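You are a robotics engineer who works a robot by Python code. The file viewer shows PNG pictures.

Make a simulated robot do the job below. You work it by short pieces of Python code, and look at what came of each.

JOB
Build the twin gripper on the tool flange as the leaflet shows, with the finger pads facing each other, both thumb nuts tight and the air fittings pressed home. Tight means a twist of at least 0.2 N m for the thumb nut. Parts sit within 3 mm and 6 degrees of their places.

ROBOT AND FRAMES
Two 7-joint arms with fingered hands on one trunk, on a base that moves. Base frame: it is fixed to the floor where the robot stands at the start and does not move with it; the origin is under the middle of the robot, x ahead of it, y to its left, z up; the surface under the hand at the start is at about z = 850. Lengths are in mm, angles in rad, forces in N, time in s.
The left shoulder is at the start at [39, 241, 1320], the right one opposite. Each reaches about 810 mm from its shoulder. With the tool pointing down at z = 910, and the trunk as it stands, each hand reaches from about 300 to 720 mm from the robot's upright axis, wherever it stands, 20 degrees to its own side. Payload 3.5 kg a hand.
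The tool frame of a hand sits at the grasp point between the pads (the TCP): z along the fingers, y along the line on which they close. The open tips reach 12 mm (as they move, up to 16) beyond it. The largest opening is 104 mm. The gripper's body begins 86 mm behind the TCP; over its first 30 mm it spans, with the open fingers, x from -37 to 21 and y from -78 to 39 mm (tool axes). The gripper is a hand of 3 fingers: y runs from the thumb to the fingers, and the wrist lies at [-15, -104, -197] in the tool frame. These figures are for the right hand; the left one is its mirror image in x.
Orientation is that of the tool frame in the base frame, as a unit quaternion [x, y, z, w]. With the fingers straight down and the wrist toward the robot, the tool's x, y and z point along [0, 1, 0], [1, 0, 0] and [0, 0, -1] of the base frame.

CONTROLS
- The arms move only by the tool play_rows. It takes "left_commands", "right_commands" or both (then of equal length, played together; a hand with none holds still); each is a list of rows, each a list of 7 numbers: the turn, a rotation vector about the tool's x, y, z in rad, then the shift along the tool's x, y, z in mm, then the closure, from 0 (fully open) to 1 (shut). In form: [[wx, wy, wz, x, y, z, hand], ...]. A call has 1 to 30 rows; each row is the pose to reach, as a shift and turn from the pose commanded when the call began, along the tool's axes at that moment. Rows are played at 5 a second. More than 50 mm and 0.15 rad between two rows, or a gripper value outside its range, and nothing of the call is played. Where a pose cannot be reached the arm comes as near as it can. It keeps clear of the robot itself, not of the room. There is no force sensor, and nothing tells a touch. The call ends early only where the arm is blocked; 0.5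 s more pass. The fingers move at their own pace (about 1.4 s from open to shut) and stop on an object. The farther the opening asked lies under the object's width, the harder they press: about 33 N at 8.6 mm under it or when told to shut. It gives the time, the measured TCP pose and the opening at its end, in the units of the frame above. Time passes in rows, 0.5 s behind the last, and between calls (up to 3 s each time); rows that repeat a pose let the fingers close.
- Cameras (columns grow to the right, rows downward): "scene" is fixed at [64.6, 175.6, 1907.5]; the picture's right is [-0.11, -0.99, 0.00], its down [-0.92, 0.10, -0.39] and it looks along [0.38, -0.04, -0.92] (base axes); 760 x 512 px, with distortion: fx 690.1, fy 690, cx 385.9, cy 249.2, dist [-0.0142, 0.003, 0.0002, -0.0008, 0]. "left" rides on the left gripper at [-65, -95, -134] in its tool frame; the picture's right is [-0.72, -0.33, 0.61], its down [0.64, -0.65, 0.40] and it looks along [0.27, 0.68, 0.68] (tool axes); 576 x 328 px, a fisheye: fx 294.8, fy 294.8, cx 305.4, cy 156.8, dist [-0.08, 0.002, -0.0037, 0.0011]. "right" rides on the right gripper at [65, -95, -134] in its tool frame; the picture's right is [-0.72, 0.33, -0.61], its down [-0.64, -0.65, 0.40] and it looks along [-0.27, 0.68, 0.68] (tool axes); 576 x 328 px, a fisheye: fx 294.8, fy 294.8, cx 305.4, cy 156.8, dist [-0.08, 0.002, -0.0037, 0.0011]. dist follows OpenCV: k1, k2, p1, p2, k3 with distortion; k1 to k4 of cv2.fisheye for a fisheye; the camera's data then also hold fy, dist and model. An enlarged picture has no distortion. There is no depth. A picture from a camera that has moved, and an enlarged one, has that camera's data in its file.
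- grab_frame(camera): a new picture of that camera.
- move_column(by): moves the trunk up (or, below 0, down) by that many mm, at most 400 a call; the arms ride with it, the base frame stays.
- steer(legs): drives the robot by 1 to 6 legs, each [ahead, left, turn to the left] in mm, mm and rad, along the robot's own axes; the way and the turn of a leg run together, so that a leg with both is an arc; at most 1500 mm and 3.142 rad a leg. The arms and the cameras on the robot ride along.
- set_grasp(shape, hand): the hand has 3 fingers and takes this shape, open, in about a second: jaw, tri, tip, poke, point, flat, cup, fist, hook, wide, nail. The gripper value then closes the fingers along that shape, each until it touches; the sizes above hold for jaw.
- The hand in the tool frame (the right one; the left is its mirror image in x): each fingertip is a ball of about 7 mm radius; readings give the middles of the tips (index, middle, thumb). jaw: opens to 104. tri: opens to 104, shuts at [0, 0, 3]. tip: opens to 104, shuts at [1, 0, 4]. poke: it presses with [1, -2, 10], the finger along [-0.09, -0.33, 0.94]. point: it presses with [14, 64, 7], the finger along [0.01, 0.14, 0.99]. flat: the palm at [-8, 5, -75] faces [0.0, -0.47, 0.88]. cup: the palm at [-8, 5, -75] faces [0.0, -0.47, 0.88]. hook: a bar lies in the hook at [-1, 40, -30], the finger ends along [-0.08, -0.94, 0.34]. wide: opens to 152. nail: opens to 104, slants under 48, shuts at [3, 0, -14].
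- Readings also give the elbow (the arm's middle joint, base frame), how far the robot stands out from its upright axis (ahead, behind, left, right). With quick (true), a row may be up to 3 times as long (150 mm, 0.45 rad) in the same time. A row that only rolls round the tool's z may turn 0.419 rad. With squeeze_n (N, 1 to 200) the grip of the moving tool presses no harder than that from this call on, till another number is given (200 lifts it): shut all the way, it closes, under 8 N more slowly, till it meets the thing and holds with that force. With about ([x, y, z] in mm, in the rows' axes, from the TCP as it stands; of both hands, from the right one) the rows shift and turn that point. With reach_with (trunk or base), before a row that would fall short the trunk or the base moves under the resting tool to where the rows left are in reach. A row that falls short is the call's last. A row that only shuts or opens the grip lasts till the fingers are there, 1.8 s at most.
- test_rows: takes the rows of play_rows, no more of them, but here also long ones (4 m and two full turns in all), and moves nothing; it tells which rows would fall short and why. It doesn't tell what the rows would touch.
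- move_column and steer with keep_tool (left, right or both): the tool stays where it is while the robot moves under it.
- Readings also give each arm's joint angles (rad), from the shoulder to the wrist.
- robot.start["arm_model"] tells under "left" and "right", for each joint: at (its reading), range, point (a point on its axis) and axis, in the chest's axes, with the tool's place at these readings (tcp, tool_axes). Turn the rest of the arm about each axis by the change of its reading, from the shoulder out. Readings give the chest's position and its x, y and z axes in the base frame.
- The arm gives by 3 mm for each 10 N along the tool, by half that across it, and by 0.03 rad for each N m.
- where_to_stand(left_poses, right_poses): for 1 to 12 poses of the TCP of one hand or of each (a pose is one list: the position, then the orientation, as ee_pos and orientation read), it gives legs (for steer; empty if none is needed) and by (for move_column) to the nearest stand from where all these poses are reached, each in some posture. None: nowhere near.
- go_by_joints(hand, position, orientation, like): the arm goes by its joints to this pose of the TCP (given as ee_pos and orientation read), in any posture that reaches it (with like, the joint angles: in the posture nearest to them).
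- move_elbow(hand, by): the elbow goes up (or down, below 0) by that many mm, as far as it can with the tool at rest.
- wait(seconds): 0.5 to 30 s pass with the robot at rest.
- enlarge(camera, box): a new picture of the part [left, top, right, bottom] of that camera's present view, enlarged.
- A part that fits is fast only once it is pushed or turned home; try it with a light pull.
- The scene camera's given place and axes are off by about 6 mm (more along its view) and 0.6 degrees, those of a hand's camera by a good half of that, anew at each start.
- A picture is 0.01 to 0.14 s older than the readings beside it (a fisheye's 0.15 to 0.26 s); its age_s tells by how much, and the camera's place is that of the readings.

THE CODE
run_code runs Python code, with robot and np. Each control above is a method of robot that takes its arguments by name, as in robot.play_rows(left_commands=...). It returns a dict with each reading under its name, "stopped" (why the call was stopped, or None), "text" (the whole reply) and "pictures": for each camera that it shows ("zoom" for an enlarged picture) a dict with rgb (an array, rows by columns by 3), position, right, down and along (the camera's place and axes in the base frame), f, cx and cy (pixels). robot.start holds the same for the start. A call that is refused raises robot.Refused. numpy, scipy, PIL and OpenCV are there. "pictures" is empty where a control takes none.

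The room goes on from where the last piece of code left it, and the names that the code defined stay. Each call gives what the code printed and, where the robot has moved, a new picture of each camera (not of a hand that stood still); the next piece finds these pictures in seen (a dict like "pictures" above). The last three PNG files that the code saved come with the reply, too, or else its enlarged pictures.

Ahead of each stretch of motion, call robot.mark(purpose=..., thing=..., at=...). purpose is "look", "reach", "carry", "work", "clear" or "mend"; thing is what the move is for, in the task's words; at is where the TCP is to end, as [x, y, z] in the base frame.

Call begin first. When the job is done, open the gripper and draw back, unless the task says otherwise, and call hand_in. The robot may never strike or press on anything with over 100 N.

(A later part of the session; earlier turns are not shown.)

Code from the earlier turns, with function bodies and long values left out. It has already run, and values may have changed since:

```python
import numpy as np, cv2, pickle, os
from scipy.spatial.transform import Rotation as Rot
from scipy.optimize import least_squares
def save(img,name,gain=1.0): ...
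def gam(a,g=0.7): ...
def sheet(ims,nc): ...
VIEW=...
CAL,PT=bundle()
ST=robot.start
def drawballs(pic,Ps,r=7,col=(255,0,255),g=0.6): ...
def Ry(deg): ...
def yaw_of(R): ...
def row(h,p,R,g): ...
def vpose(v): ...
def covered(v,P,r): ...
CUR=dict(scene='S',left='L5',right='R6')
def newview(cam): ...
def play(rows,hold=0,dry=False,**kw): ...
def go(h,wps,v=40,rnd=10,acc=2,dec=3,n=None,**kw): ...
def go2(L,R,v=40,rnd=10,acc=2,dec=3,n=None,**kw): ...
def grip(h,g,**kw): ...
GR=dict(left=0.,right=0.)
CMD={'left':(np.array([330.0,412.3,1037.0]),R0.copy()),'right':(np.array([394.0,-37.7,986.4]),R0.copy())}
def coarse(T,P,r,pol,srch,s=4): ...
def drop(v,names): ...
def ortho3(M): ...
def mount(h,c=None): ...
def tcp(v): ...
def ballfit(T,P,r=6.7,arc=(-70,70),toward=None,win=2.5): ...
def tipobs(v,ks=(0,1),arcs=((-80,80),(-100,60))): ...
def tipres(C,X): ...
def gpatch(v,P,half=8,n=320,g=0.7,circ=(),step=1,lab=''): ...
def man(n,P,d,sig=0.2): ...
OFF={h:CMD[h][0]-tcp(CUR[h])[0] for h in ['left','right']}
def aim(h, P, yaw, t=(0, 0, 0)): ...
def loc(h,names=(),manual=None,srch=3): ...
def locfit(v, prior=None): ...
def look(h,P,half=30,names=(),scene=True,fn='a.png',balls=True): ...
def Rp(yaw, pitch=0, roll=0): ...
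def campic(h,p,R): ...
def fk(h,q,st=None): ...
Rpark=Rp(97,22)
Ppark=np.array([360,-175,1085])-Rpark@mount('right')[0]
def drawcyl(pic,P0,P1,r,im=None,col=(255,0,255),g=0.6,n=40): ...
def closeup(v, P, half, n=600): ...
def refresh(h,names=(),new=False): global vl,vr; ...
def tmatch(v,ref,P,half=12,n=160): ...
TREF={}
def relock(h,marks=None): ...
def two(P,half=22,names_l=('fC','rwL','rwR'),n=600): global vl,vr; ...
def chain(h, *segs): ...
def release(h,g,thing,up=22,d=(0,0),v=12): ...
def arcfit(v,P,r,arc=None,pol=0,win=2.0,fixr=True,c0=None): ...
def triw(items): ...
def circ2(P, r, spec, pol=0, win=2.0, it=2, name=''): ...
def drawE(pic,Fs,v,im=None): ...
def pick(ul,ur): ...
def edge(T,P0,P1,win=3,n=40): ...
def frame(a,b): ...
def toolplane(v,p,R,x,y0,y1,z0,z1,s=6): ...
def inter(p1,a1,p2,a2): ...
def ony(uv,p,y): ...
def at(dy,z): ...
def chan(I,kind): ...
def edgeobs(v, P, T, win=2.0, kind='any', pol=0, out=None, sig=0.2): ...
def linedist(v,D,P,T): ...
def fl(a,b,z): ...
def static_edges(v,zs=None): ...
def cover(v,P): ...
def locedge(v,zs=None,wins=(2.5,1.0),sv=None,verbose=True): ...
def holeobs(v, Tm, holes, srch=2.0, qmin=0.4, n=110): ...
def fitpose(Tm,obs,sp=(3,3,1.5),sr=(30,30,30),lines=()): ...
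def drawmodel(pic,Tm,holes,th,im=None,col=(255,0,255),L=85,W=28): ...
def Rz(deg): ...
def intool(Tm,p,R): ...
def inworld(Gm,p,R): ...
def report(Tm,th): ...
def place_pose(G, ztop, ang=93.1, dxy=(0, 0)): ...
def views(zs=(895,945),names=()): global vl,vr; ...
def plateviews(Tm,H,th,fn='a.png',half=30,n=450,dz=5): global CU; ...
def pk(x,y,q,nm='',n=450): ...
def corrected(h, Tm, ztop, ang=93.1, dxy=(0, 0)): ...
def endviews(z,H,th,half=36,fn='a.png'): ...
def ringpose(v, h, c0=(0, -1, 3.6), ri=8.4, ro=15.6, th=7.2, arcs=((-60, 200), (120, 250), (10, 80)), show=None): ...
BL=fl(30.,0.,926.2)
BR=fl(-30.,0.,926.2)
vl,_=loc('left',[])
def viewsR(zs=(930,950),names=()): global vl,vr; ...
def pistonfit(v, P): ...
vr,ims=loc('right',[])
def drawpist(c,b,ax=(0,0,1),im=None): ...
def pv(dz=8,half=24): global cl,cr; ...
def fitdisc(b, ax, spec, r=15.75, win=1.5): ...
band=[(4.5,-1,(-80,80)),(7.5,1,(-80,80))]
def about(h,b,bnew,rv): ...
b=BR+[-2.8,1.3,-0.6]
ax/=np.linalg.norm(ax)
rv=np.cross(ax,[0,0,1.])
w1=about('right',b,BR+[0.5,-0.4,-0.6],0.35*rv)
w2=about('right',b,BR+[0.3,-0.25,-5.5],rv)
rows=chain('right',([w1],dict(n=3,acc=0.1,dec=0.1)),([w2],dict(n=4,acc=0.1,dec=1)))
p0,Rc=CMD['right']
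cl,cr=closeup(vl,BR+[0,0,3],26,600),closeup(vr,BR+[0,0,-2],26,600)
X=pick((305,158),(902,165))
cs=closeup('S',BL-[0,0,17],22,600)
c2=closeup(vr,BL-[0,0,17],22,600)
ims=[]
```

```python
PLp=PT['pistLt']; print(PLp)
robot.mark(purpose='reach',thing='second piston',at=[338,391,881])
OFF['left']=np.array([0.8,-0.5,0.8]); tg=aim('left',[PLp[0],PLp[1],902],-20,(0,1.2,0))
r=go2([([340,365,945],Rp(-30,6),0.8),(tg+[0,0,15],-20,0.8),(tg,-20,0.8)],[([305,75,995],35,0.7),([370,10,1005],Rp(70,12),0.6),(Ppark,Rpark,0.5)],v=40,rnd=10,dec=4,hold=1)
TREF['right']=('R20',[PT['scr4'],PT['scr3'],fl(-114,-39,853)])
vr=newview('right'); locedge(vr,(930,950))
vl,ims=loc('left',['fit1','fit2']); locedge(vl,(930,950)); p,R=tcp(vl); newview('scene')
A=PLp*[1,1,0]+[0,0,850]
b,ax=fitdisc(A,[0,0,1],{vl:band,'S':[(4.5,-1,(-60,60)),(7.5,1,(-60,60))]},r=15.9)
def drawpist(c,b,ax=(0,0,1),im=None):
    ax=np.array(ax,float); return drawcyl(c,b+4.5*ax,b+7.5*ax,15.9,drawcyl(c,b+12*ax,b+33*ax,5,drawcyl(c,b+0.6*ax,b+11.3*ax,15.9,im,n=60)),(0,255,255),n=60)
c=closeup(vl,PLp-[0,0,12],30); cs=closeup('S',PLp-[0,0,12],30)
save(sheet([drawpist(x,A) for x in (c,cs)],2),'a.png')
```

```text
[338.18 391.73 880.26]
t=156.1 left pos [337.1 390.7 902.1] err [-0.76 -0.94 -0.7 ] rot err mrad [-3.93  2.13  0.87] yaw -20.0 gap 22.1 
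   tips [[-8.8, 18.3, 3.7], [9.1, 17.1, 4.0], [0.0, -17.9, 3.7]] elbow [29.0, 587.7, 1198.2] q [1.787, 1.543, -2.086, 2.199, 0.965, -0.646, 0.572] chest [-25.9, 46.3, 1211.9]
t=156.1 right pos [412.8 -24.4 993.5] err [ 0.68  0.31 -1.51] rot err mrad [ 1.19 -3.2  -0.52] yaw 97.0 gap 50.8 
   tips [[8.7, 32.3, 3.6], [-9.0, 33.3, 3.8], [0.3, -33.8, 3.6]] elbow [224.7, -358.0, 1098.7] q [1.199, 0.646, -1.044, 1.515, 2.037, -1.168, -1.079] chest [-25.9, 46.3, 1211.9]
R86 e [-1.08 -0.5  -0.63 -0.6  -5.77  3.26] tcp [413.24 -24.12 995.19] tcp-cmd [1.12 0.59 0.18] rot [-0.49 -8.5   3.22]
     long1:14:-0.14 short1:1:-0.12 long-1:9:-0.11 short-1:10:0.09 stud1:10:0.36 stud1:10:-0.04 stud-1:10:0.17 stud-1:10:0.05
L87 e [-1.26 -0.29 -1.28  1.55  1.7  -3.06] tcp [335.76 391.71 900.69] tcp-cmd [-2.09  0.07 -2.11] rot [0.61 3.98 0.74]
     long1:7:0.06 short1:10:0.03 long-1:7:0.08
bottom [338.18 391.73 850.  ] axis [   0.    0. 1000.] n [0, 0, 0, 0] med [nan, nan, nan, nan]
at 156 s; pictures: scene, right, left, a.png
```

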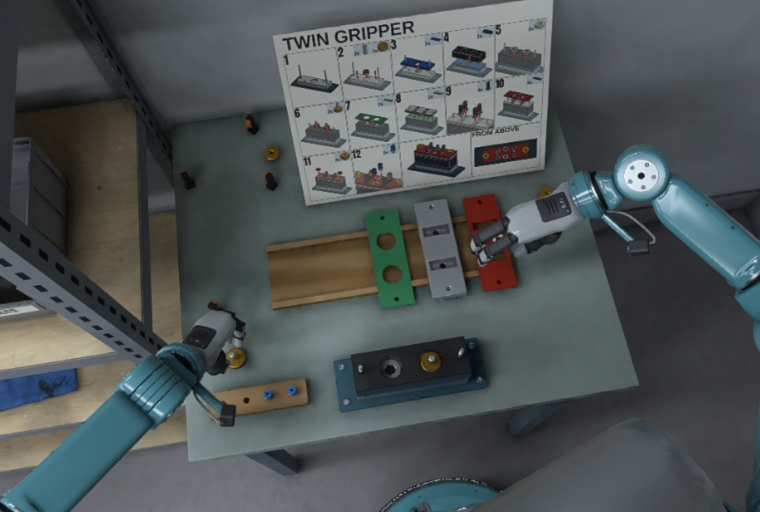

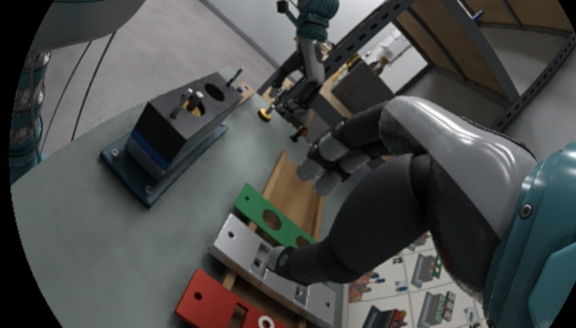

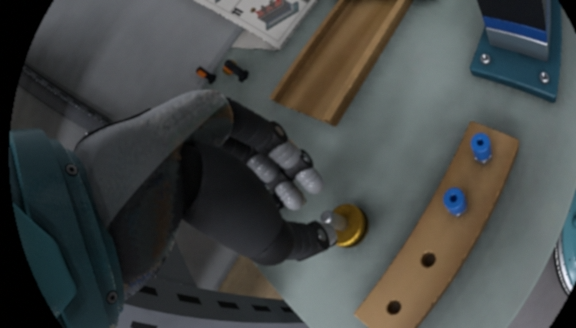

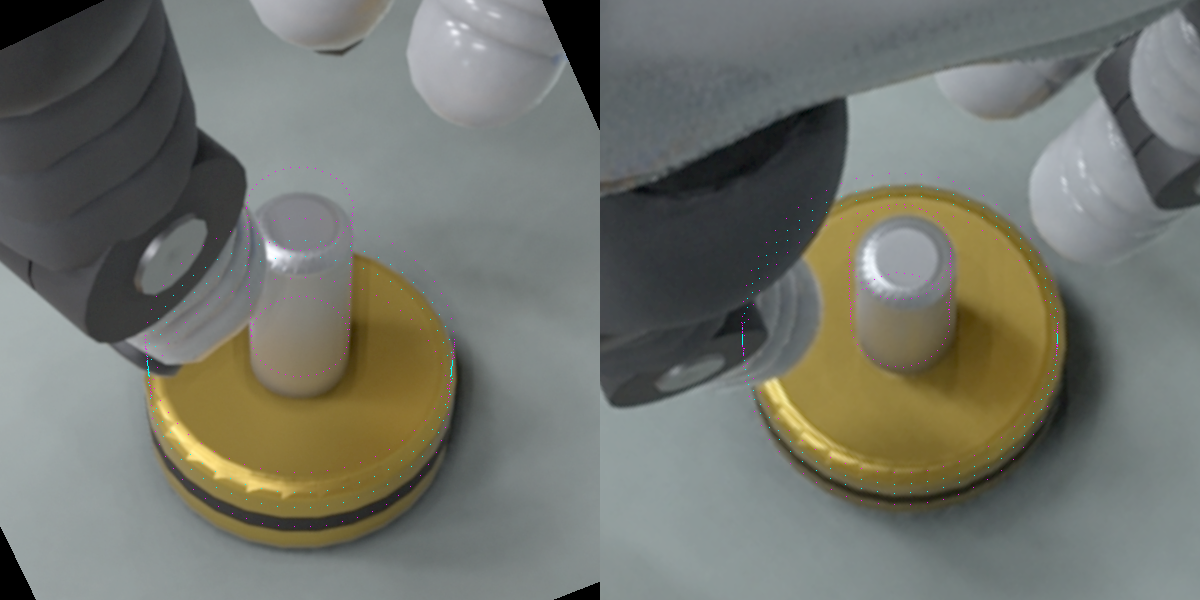

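```python
b,ax=fitdisc(A+[-2.4,-0.6,0],[0,0,1],{vl:band},r=15.9,win=1.0)
d=b-vpose(vl)[0]; b0=vpose(vl)[0]+d*(850-vpose(vl)[0][2])/d[2]; print(b0)
OFF['left']=CMD['left'][0]-p; b0=b0+[0.4,0,0]
tg=aim('left',[b0[0],b0[1],879.0],-20,(0,1.2,0)); print(tg)
r=go('left',[([tg[0],tg[1],894],None,0.8),(tg,None,0.83)],v=7,rnd=2)
r=grip('left',0.985,squeeze_n=5,hold=2)
vl,ims=loc('left',['fit1','fit2']); p,R=locfit(vl); newview('scene')
c=closeup(vl,PLp-[0,0,12],32); cs=closeup('S',PLp-[0,0,12],32); tp=p+np.array(ST['left_fingertips'])@R.T
save(sheet([drawballs(x,tp) for x in (c,cs)],2),'a.png')
```

```text
bottom [334.34 390.88 853.03] axis [-38. -12. 999.] n [30, 29] med [0.04, 0.03]
[336.25 391.35 850.  ]
[337.61 391.69 881.11]
t=157.6 left pos [338.3 391.6 881.6] err [ 0.69 -0.09  0.49] rot err mrad [-1.15  1.64  0.87] yaw -20.0 gap 19.5 
   tips [[-8.4, 15.9, 3.8], [9.3, 15.9, 4.3], [0.6, -16.7, 3.3]] elbow [37.0, 589.4, 1194.8] q [1.735, 1.511, -2.11, 2.164, 0.88, -0.586, 0.635] chest [-25.8, 46.3, 1211.9]
t=159.2 left pos [338.3 391.6 881.6] err [ 0.69 -0.09  0.49] rot err mrad [-1.15  1.64  0.87] yaw -20.0 gap 1.9 
   tips [[-9.2, 7.6, 5.0], [8.9, 6.5, 3.9], [-0.5, -10.1, 3.0]] elbow [39.1, 583.1, 1199.5] q [1.735, 1.511, -2.11, 2.164, 0.88, -0.586, 0.635] chest [-25.8, 46.3, 1211.9]
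L88 2 pts rms 0.28 e [-0.44 -0.38 -0.28 -0.15  0.36 -0.17] tcp [337.79 392.28 881.23] tcp-cmd [0.18 0.59 0.12] rot [1.45 1.23 2.81]
at 159 s; pictures: scene, left, a.png
```

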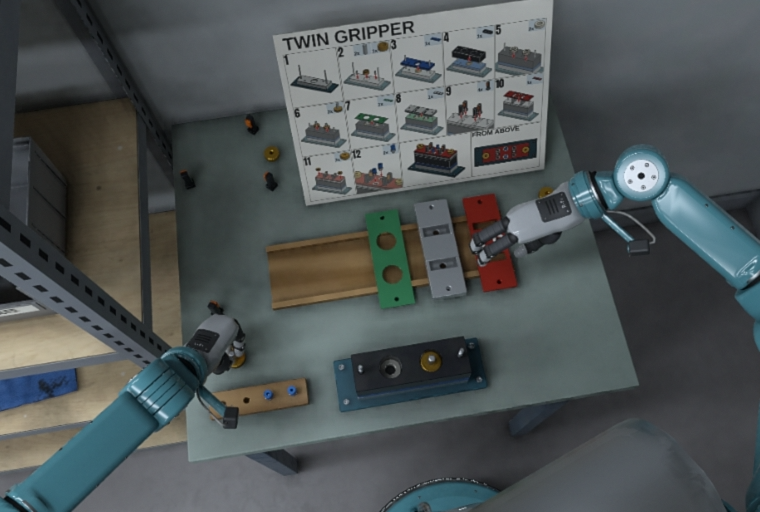

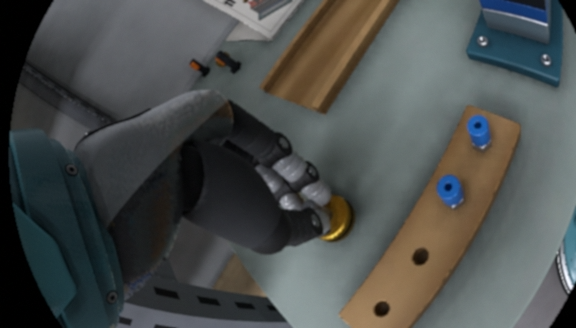

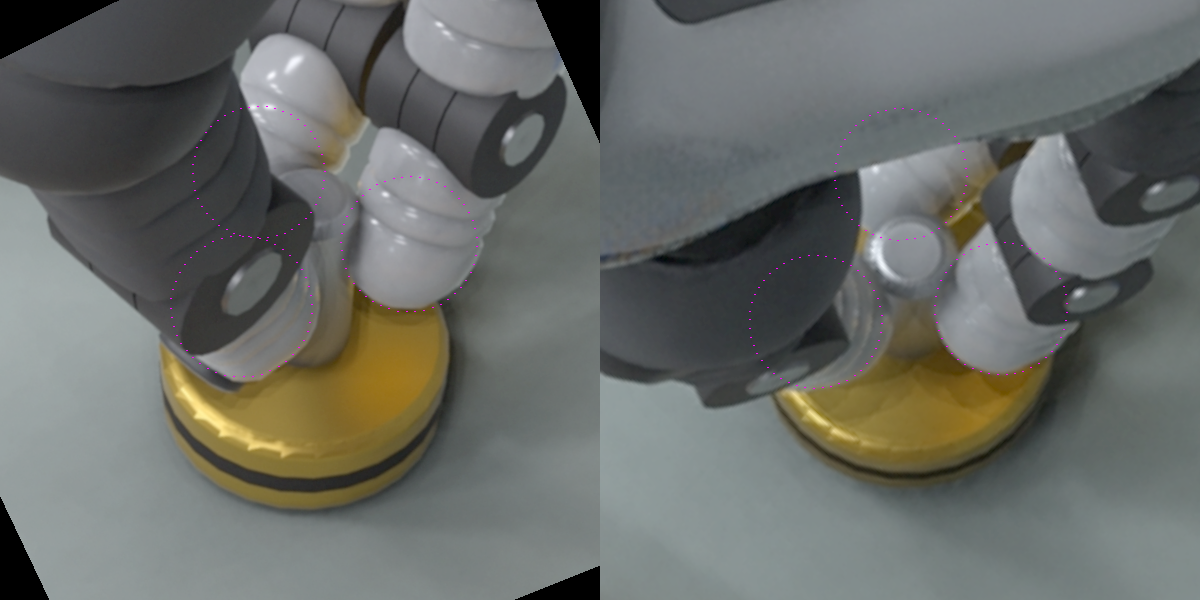

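```python
import inspect,types
G_=dict(globals())
fs=[(k,v) for k,v in G_.items() if isinstance(v,types.FunctionType)]
out=[]
for k,v in fs:
    out.append(k+str(inspect.signature(v)))
print('; '.join(out))
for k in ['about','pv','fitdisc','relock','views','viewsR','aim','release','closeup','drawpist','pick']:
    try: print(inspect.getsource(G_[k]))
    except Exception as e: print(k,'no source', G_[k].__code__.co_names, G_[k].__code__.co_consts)
```

```text
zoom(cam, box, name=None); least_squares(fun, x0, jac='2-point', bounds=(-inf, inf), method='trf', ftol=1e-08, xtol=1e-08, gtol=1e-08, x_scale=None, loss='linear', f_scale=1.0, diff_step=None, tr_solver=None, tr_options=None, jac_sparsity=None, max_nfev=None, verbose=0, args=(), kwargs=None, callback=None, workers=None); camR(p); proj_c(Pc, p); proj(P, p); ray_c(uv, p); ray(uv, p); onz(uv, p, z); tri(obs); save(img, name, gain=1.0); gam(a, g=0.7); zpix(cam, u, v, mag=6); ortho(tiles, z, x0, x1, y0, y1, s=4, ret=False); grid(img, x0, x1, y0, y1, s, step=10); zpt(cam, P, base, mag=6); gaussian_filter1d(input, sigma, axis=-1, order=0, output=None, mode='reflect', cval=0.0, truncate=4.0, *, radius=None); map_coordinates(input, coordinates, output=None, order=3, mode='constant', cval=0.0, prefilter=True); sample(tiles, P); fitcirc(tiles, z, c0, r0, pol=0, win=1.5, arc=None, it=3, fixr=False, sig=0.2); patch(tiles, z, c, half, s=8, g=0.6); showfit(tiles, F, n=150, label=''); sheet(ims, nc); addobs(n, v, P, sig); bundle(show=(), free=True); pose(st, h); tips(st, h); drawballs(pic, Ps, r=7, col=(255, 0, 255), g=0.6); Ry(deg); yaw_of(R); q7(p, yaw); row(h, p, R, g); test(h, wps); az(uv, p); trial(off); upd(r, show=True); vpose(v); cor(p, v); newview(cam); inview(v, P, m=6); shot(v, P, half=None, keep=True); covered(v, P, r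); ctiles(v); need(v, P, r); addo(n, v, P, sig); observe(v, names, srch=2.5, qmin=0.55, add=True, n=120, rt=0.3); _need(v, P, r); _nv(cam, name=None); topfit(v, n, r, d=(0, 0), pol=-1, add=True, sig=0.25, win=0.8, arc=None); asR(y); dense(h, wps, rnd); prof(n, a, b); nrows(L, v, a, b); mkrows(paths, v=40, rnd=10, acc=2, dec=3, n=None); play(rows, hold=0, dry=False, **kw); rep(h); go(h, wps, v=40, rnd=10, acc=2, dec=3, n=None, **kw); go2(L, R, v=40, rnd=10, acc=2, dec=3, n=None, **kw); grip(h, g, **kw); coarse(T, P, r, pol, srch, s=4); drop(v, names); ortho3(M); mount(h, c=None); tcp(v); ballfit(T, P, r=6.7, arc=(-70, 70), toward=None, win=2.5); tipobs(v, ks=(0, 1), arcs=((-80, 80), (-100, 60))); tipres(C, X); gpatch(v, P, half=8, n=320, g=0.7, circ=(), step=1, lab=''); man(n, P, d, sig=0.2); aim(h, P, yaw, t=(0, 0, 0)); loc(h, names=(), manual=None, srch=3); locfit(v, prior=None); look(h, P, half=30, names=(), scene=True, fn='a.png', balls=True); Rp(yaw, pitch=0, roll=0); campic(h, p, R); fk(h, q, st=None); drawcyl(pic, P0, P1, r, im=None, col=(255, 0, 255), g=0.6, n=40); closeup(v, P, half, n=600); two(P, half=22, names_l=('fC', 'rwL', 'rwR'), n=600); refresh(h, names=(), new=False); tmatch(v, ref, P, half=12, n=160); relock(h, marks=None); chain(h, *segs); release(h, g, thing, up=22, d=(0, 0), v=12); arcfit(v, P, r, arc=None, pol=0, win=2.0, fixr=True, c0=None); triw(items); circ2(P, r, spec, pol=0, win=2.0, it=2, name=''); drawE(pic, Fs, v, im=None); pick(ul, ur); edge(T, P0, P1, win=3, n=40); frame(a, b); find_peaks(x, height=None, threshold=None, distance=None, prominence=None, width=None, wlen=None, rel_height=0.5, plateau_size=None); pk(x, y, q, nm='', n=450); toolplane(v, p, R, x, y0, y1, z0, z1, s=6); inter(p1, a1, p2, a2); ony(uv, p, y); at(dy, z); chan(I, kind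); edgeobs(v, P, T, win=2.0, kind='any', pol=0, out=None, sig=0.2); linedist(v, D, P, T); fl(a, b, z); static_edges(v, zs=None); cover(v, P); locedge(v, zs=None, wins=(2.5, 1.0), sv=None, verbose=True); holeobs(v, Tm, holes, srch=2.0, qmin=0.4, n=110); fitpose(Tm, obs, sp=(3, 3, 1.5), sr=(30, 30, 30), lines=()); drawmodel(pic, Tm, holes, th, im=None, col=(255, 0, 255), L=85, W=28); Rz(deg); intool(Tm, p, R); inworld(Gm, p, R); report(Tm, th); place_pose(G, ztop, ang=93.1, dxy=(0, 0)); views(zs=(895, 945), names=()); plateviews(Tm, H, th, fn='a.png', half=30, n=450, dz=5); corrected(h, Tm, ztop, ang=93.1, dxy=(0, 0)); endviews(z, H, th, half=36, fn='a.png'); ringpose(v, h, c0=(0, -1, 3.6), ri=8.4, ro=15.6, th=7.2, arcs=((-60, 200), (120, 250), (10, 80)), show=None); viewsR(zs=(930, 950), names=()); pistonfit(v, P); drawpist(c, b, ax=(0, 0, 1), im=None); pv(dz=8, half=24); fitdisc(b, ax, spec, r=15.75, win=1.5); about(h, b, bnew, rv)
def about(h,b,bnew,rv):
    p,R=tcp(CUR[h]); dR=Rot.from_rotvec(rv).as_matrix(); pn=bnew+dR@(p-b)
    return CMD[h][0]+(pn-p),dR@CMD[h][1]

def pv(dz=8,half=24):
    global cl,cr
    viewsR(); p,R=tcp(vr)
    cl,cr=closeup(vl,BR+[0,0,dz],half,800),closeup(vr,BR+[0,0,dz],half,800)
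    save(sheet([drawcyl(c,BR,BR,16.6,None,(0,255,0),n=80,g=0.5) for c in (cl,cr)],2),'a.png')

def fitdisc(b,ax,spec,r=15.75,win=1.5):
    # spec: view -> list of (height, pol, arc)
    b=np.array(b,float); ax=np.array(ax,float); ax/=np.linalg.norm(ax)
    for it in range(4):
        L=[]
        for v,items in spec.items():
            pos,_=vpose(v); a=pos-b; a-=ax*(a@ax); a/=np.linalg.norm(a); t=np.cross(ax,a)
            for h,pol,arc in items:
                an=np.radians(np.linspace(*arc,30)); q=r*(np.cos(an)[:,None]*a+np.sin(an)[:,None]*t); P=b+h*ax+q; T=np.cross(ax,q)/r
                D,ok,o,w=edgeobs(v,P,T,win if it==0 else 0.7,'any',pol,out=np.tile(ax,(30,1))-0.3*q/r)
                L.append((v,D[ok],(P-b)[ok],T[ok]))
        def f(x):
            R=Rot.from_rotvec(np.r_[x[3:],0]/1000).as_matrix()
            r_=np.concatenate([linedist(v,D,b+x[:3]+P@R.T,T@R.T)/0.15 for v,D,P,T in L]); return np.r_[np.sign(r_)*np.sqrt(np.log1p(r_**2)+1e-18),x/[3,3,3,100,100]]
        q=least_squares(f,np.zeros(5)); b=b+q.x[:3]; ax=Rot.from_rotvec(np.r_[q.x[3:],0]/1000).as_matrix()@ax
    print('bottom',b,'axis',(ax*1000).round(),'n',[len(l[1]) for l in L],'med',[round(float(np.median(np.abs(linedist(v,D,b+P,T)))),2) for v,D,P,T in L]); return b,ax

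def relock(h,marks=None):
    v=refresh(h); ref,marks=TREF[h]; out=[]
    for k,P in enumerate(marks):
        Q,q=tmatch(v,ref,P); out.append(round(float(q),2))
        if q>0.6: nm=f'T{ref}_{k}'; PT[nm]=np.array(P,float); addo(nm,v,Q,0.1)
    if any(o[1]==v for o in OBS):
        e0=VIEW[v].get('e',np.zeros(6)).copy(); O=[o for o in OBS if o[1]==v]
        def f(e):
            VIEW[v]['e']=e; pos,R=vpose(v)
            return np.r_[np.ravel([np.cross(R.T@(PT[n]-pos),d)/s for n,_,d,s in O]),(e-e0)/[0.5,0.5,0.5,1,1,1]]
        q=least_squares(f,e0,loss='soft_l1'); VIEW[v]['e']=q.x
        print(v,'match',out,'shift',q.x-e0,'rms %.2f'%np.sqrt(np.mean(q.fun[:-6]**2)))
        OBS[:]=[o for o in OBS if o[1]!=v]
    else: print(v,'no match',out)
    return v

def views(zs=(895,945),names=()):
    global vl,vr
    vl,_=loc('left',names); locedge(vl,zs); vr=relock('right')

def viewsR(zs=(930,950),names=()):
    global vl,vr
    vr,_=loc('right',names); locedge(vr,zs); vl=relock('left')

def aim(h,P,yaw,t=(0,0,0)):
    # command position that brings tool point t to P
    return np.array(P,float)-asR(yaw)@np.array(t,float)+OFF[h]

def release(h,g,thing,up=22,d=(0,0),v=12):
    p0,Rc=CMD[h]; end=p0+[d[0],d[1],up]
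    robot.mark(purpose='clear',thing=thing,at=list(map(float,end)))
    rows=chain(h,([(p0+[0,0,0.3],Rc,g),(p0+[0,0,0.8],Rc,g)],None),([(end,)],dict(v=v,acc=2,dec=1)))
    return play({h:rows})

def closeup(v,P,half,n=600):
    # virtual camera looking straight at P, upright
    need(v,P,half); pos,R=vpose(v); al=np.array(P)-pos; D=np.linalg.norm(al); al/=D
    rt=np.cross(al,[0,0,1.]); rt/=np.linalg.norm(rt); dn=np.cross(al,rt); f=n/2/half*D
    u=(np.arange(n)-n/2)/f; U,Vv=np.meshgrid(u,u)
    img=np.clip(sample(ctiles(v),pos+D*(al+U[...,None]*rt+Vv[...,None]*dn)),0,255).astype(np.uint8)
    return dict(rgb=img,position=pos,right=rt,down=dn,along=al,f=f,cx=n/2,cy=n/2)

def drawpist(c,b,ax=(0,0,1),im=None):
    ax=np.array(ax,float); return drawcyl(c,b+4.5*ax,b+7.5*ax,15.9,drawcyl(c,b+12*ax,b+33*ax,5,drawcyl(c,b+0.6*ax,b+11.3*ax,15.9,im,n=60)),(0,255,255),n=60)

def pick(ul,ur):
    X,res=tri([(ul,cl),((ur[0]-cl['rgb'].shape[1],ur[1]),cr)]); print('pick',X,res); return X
at 159 s; pictures: none, as the robot has not moved
```

```python
print(CMD,GR)
save(sheet([gam(robot.grab_frame(camera=c)['pictures'][c]['rgb'],0.7) for c in ('left','right')],2),'a.png')
save(gam(robot.grab_frame(camera='scene')['pictures']['scene']['rgb'],0.8),'b.png')
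```

```text
{'left': (array([337.61, 391.69, 881.11]), array([[ 0.34,  0.94,  0.  ],
       [ 0.94, -0.34,  0.  ],
       [ 0.  ,  0.  , -1.  ]])), 'right': (array([412.12, -24.71, 995.01]), array([[-0.99, -0.11, -0.05],
       [-0.12,  0.92,  0.37],
       [ 0.  ,  0.37, -0.93]]))} {'left': 0.985, 'right': 0.5}
at 159 s; pictures: a.png, b.png
```

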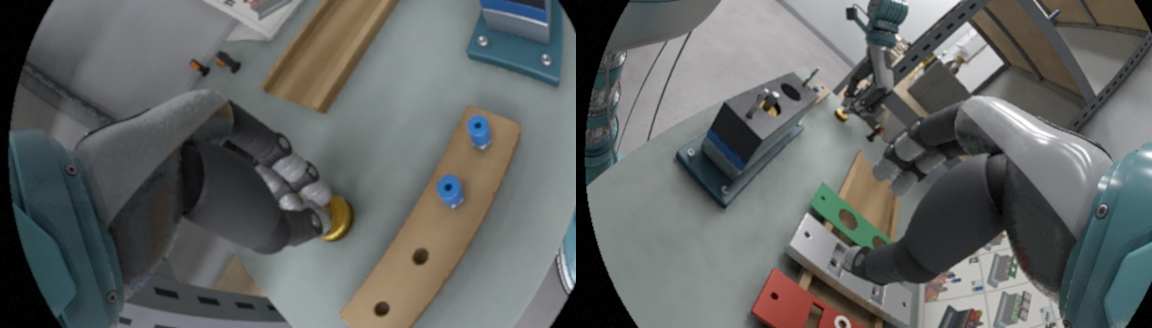

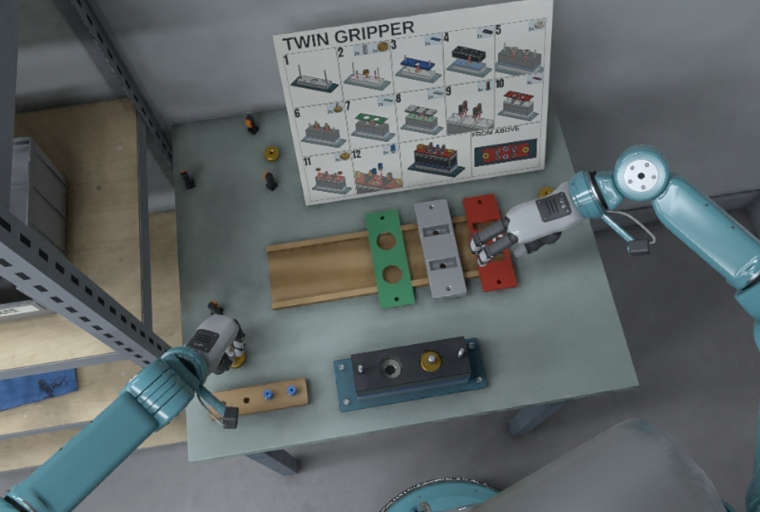

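```python
BL=np.array([280.78,151.76,926.2])
Rt=Rot.from_euler('y',5,degrees=True).as_matrix()@Ry(-54)
hov=BL+[-1.2,0,8]-Rt@np.array([0,1,31.])+[1.5,0,1.5]
p0=CMD['left'][0]
rows=chain('left',([(p0+[0,0,14],)],dict(v=9,acc=2,dec=0.01)),([(p0+[2,-3,40],-21),((358,300,962),-30),((352,185,978),-46),((318,150,976),Rt),(hov+[4,0,6],Rt),(hov,Rt)],dict(v=38,acc=2,dec=4,rnd=14)))
print(hov,len(rows))
play({'left':rows},dry=True)
r=robot.test_rows(left_commands=[row('left',*x) for x in rows]); print(r['text'][:600])
for x in rows: print(x[0],round(yaw_of(x[1])))
```

```text
[283.2  152.57 966.63] 15
15 rows: every row is in reach
every row is in reach
left fingertips at the last pose, as now bent (base frame): [[280.0, 142.0, 962.0], [294.0, 153.0, 961.0], [277.0, 161.0, 964.0]]
[337.61 391.69 882.86] -20
[337.61 391.69 888.11] -20
[337.61 391.69 895.11] -20
[338.39 390.08 903.76] -20
[341.73 377.98 924.3 ] -22
[348.31 346.75 940.44] -25
[354.87 313.98 955.26] -29
[356.82 279.33 964.75] -33
[355.03 243.15 969.91] -38
[352.93 207.02 974.89] -43
[341.34 175.09 977.22] -48
[318.72 155.42 975.8 ] -53
[298.71 151.91 972.7 ] -54
[286.95 152.36 968.41] -54
[283.2  152.57 966.63] -54
at 159 s; pictures: scene
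```

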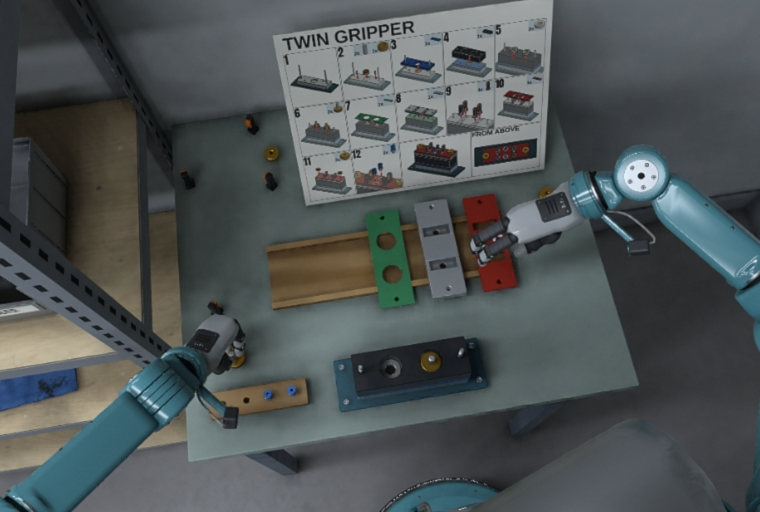

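```python
robot.mark(purpose='carry',thing='second piston',at=[281.,152.,945.])
play({'left':rows},hold=1,squeeze_n=5)
views(zs=(930,950))
def pvL(dz=8,half=26,b=None,ax=None):
    global cl,cr
    cl,cr=closeup(vl,BL+[0,0,dz],half,800),closeup(vr,BL+[0,0,dz],half,800)
    ims=[drawcyl(c,BL,BL,16.6,None,(0,255,0),n=80,g=0.5) for c in (cl,cr)]
    if b is not None: ims=[drawpist(c,b,ax,im) for c,im in zip((cl,cr),ims)]
    save(sheet(ims,2),'a.png')
p,R=tcp(vl); b=p+R@[0,1,31.]; ax=-R[:,2]; print(b-BL,ax)
pvL(14,30,b,ax)
```

```text
t=162.8 left pos [283.2 152.7 966.9] err [0.   0.13 0.27] rot err mrad [-6.82 -1.19  2.82] yaw -54.1 gap 2.0 
   tips [[-7.9, 6.8, 3.9], [9.3, 6.4, 3.4], [0.1, -8.9, 2.5]] elbow [196.1, 513.4, 1239.1] q [1.913, 0.929, -1.981, 2.409, 1.148, -0.784, 0.721] chest [-26.2, 45.8, 1209.2]
L89 e [ 0.77  0.04 -1.43  0.26  1.22  0.39] tcp [282.99 153.49 964.12] tcp-cmd [-0.2   0.92 -2.52] rot [-2.43 -1.18  3.8 ]
     long1:6:0.16 long-1:13:1.03 short-1:4:0.05 stud1:10:0.03 stud1:10:-0.05 stud-1:10:0.13 stud-1:10:-0.05
R90 match [0.89, 0.79, 0.92] shift [-0.31 -0.4  -0.63 -0.77  0.57 -0.16] rms 0.62
[0.14 0.84 6.98] [0.09 0.   1.  ]
at 163 s; pictures: scene, left, a.png
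```

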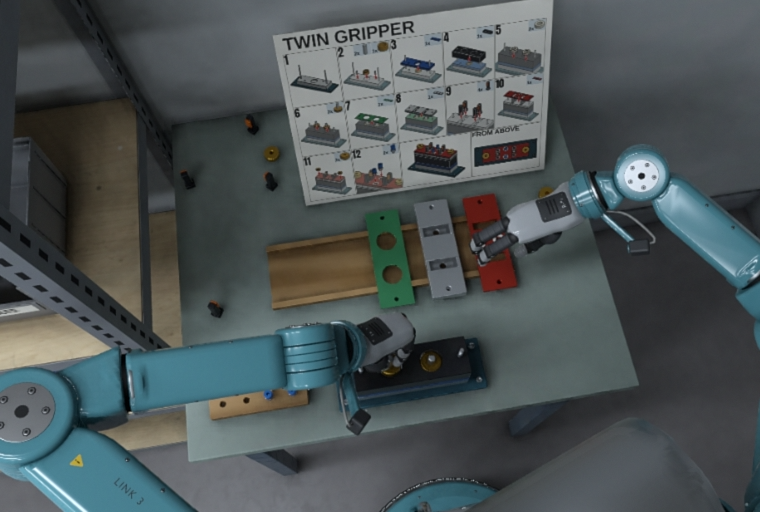

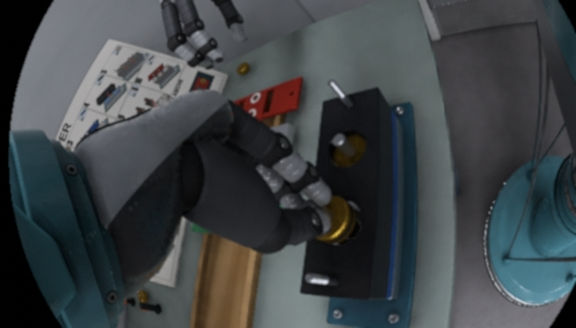

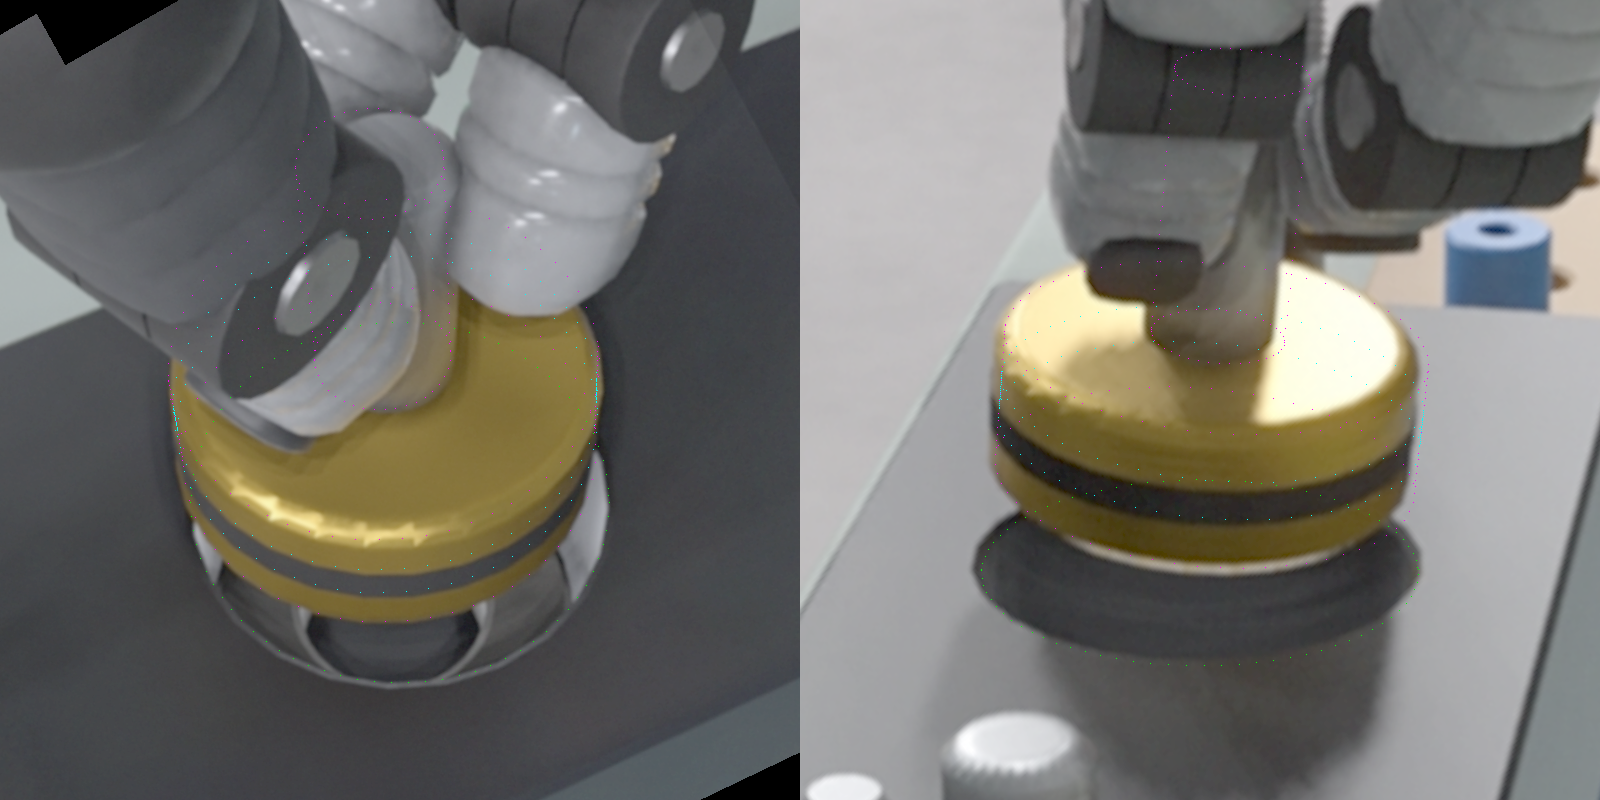

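```python
b,ax=fitdisc(b,ax,{vl:band,vr:band},r=15.9); print(b-BL)
for v,arc in ((vl,(-75,75)),(vr,(-90,90))):
    F=arcfit(v,BL,16.6,arc,0,1.2,fixr=False); print(v,F['c']-BL,F['r'],F['q'])
    F=arcfit(v,BL,16.6,arc,0,1.2,fixr=True); print(v,F['c']-BL,F['r'],F['q'])
pvL(12,26,b,ax)
```

```text
bottom [280.53 153.32 933.26] axis [ 71. -62. 996.] n [27, 30, 30, 28] med [0.07, 0.05, 0.07, 0.08]
[-0.25  1.56  7.06]
L89 [ 0.09 -0.01  0.  ] 16.52294696528229 0.7333333333333333
L89 [ 0.17 -0.05  0.  ] 16.6 0.7333333333333333
R90 [-0.69  1.46  0.  ] 17.068026392483524 0.6666666666666666
R90 [-0.47  0.88  0.  ] 16.6 0.43333333333333335
at 163 s; pictures: a.png
```

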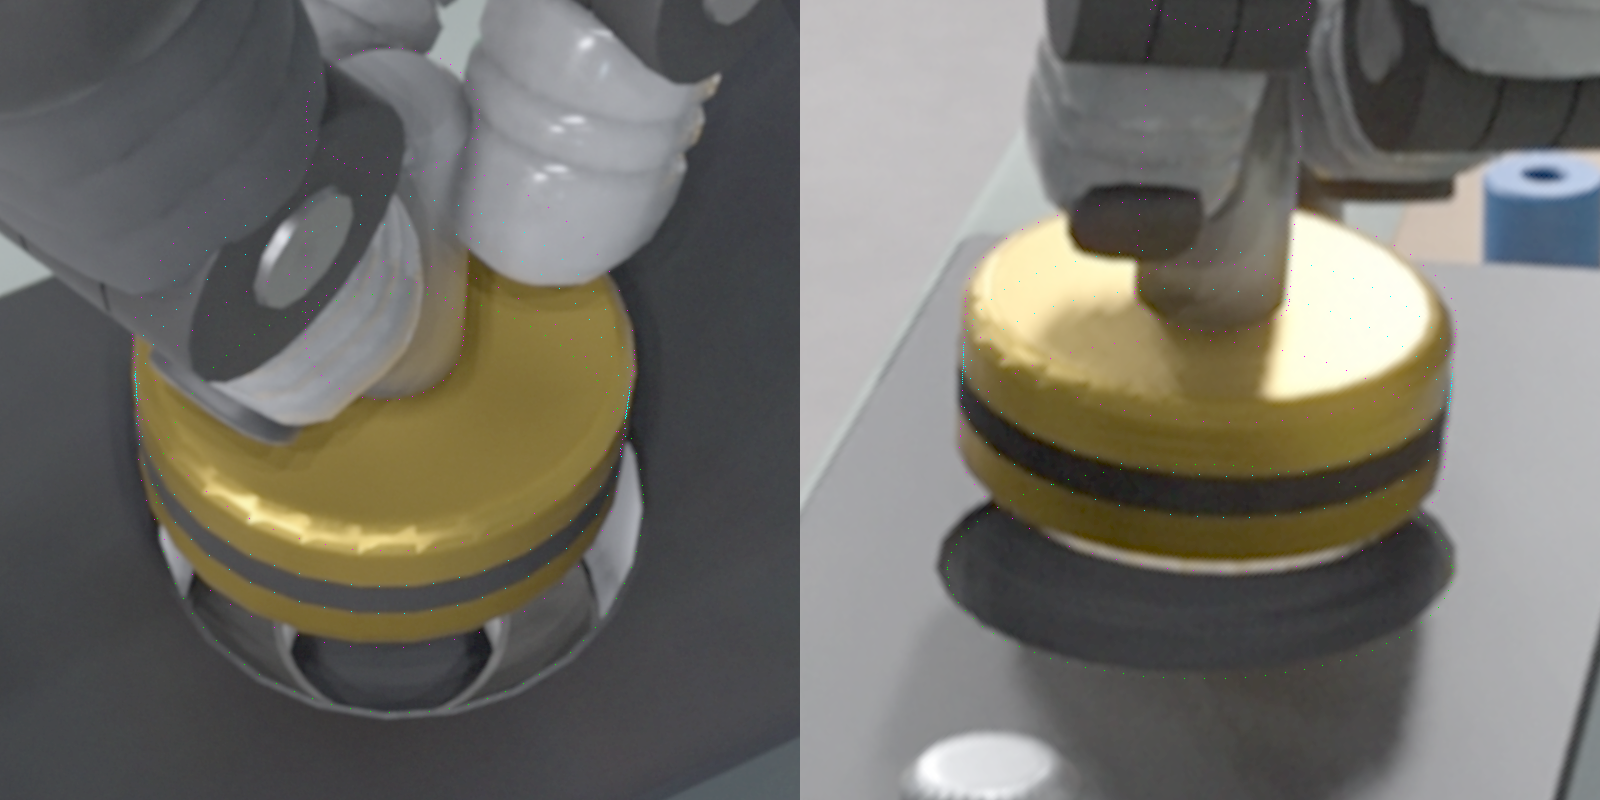

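```python
def snap(v,P,r,arc,pol=0,win=1.5):
    # shift the view so that the circle at P matches
    for k in range(3):
        pos,_=vpose(v); a0=np.arctan2(*(pos-P)[1::-1]); an=a0+np.radians(np.linspace(*arc,50))
        q=np.c_[np.cos(an),np.sin(an),0*an]; T=np.c_[-np.sin(an),np.cos(an),0*an]
        D,ok,o,w=edgeobs(v,P+r*q,T,win if k==0 else 0.7,'any',pol,out=q)
        e0=VIEW[v]['e'].copy()
        def f(x):
            VIEW[v]['e']=e0+np.r_[x,0,0,0]; r_=linedist(v,D[ok],(P+r*q)[ok],T[ok])/0.15
            return np.r_[np.sign(r_)*np.sqrt(np.log1p(r_**2)+1e-18),x/1.0]
        s=least_squares(f,np.zeros(3)); f(s.x); print(v,'snap',s.x,ok.sum(),np.median(np.abs(s.fun[:-3])).round(2))
snap(vr,BL,16.55,(-110,110),1); snap(vl,BL,16.55,(-75,75),0)
b,ax=fitdisc(b,ax,{vl:band,vr:band},r=15.9); print(b-BL)
pvL(12,26,b,ax)
```

```text
R90 snap [-0.13  1.98 -1.46] 50 0.41
R90 snap [-0.5   2.16 -1.11] 50 0.32
R90 snap [-0.49  1.81 -0.94] 50 0.29
L89 snap [-0.14  0.06  0.11] 50 0.39
L89 snap [-0.02 -0.    0.07] 50 0.43
L89 snap [-0.    0.02  0.  ] 50 0.4
bottom [280.62 153.42 932.72] axis [ 80. -72. 994.] n [27, 30, 30, 28] med [0.03, 0.07, 0.07, 0.07]
[-0.16  1.66  6.52]
at 163 s; pictures: a.png
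```

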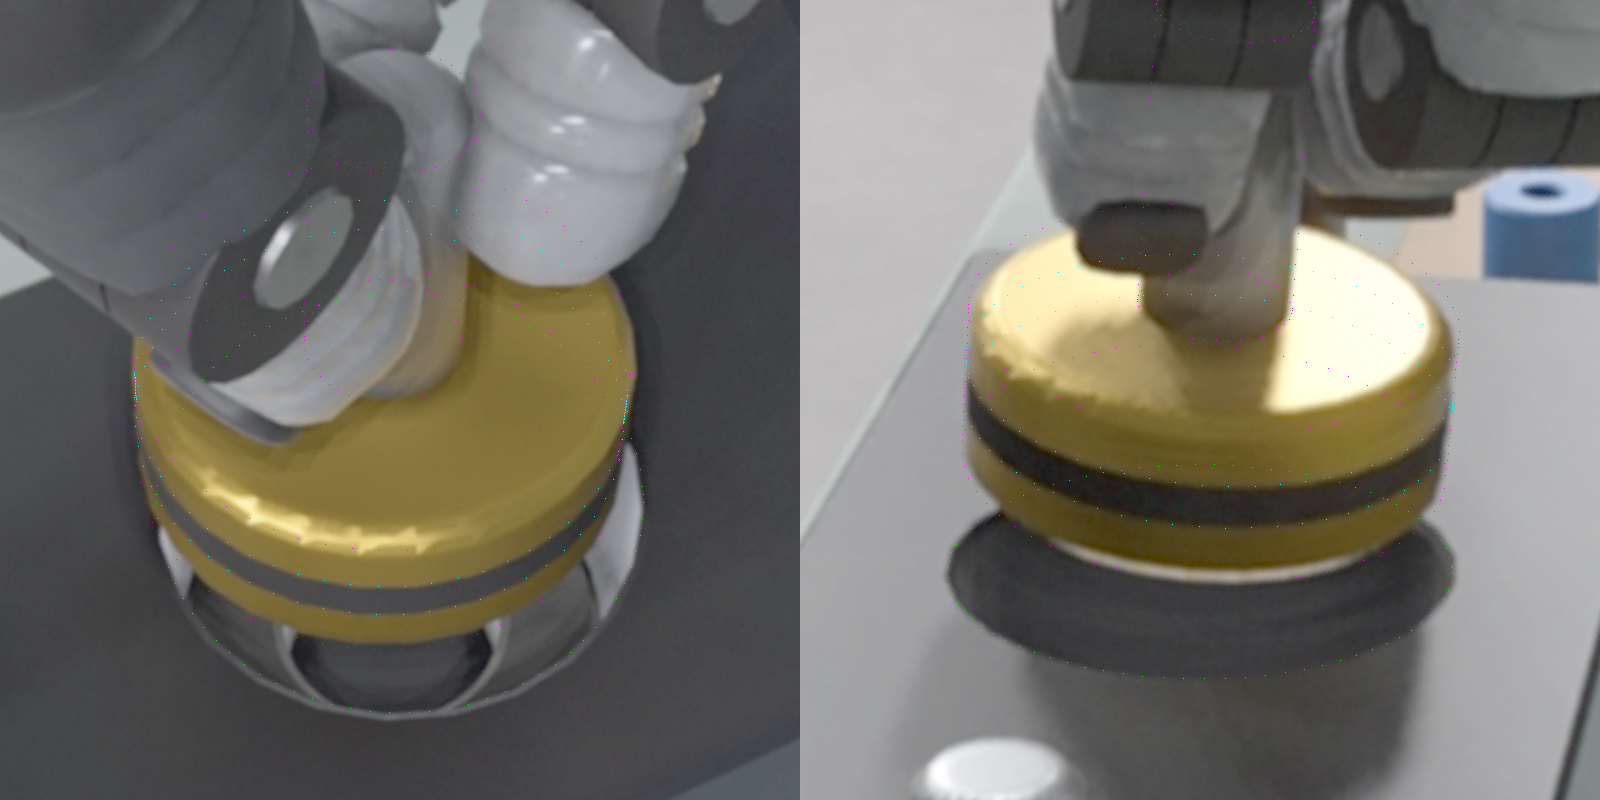

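```python
pos,_=vpose(vr); al=BL-pos; al/=np.linalg.norm(al); s=np.array([-1.12,5.95,-3.51]); VIEW[vr]['e'][:3]-=al*(al@s)
b,ax=fitdisc(b,ax,{vl:band,vr:band},r=15.9); print(b-BL)
d=np.r_[ax[:2],0]; d/=np.linalg.norm(d)
p1,_=about('left',b,BL-1.2*d+[0,0,2.0],[0,0,0]); p2,_=about('left',b,BL-1.2*d+[0,0,-0.3],[0,0,0]); p3,_=about('left',b,BL+0.6*d+[0,0,-0.5],[0,0,0])
Rc=CMD['left'][1]; g=GR['left']; p0=CMD['left'][0]
robot.mark(purpose='carry',thing='second piston',at=[281.,152.,945.])
play({'left':[((p0+p1)/2,Rc,g),(p1,Rc,g),((p1+p2)/2,Rc,g),(p2,Rc,g),((p2+p3)/2,Rc,g),(p3,Rc,g)]},hold=1)
views(zs=(930,950))
b0=b.copy(); b=BL+0.4*d+[0,0,-0.3]; pvL(8,26)
b,ax=fitdisc(b,ax,{vl:band,vr:band},r=15.9); print(b-BL); pvL(8,26,b,ax)
```

```text
bottom [280.68 153.19 932.63] axis [ 78. -57. 995.] n [28, 29, 30, 28] med [0.06, 0.05, 0.08, 0.07]
[-0.1   1.43  6.43]
t=164.3 left pos [283.2 150.4 958.1] err [-0.58 -0.39 -1.6 ] rot err mrad [-6.82 -1.19  2.82] yaw -54.1 gap 1.7 
   tips [[-7.9, 6.8, 3.9], [9.3, 6.4, 3.4], [0.1, -8.9, 2.5]] elbow [198.2, 510.3, 1235.9] q [1.887, 0.916, -1.983, 2.4, 1.114, -0.78, 0.738] chest [-26.1, 45.8, 1209.3]
L91 e [-1.75  0.96 -0.33 -0.47  0.65  1.24] tcp [282.9  151.72 957.03] tcp-cmd [-0.89  0.93 -2.68] rot [-3.02 -1.08  4.67]
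     long1:4:0.15 long-1:13:-0.07 short-1:3:0.02 stud1:10:0.11 stud1:10:0.01 stud-1:10:0.02 stud-1:10:-0.18
R92 match [0.89, 0.83, 0.92] shift [-0.28  0.41  0.44  0.59  0.7  -0.18] rms 0.36
bottom [280.65 151.5  926.02] axis [ 66. -58. 996.] n [29, 29, 30, 27] med [0.04, 0.05, 0.11, 0.03]
[-0.13 -0.26 -0.18]
at 164 s; pictures: scene, left, a.png
```

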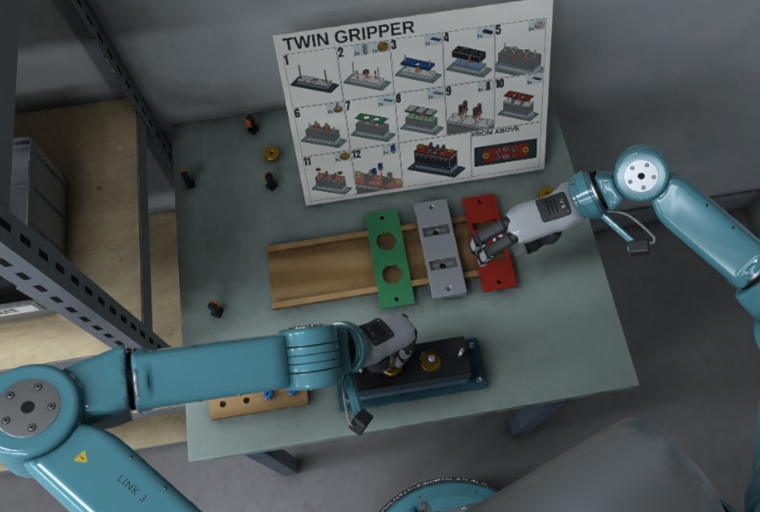

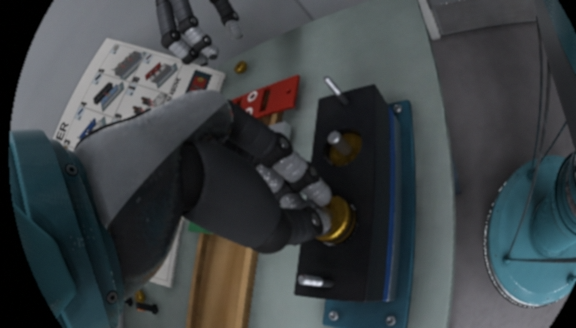

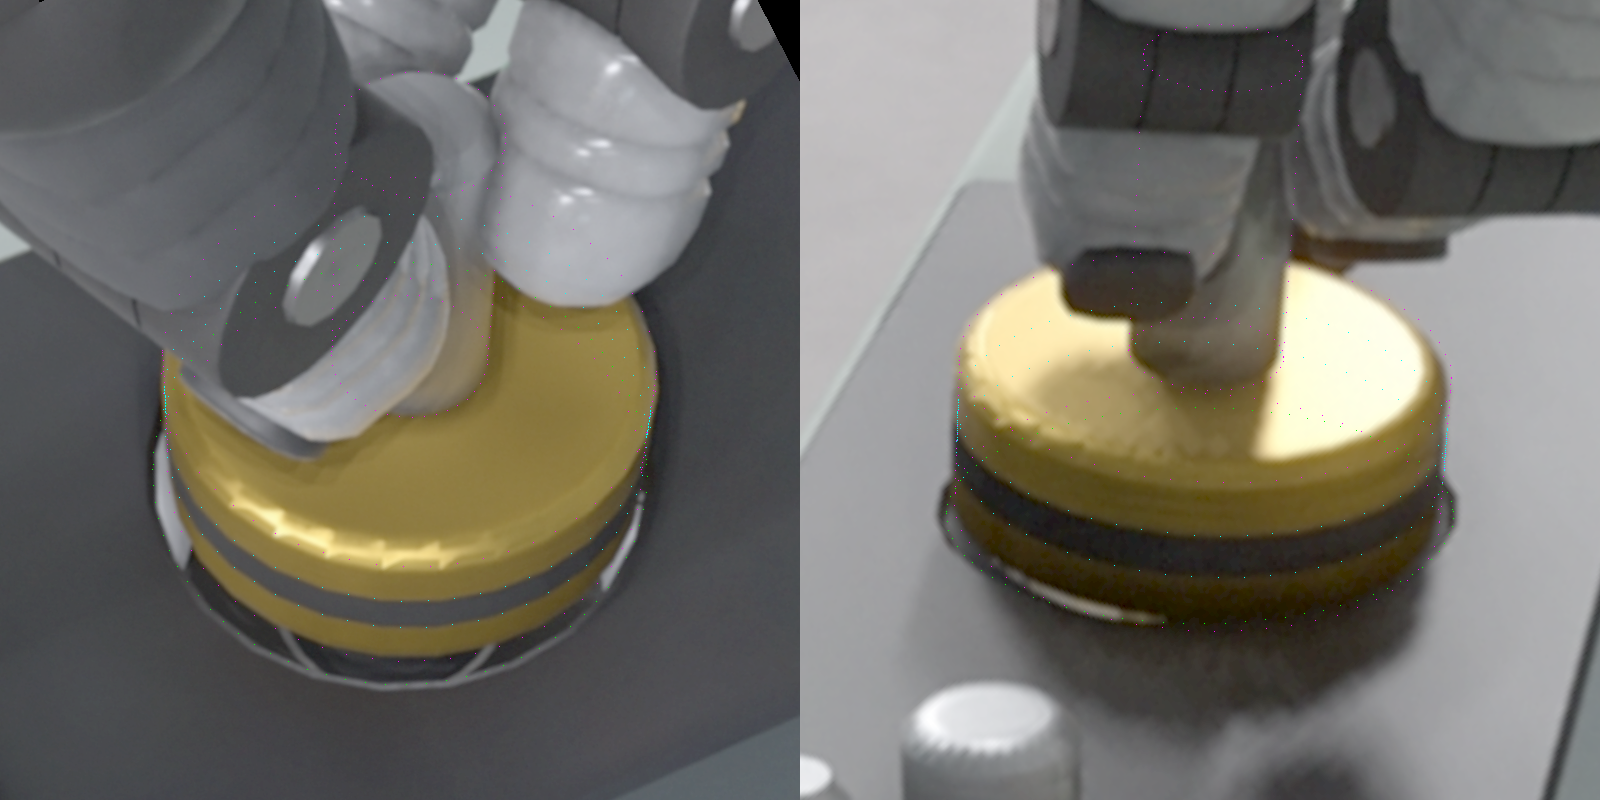

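```python
d=np.r_[ax[:2],0]; d/=np.linalg.norm(d); rv=np.cross(ax,[0,0,1.]); g=GR['left']
rows=[]
for f,dz,k in [(0.1,-0.9,0.45),(0.35,-1.6,0.5),(0.65,-2.6,0.4),(0.9,-4.0,0.25),(1.0,-5.5,0.1)]:
    rows.append((*about('left',b,BL+k*d+[0.1,0.1,dz],rv*f),g))
play({'left':rows},hold=1)
views(zs=(930,950))
b=BL+[0,0,-5.0]; ax=np.array([0,0,1.]); pvL(4,26,b,ax)
```

```text
t=165.7 left pos [283.1 153.4 954.6] err [1.05 0.52 0.19] rot err mrad [-5.83  0.02  2.59] yaw -54.1 gap 1.7 
   tips [[-7.9, 6.8, 3.9], [9.3, 6.4, 3.4], [0.1, -8.9, 2.5]] elbow [183.1, 522.0, 1218.6] q [1.829, 0.983, -1.981, 2.447, 0.956, -0.74, 0.778] chest [-26.1, 45.7, 1209.3]
L93 e [-0.44 -1.17 -1.21  0.57 -0.3   0.73] tcp [281.93 152.96 952.85] tcp-cmd [-0.12  0.08 -1.56] rot [-1.09  1.71  2.21]
     long1:5:0.03 long-1:12:-0.17 short-1:4:0.10 stud1:10:0.14 stud1:10:-0.03 stud-1:10:0.08 stud-1:10:-0.18
R94 match [0.89, 0.82, 0.92] shift [-0.05  0.09 -0.01  0.04  0.27 -0.25] rms 0.39
at 166 s; pictures: scene, left, a.png
```

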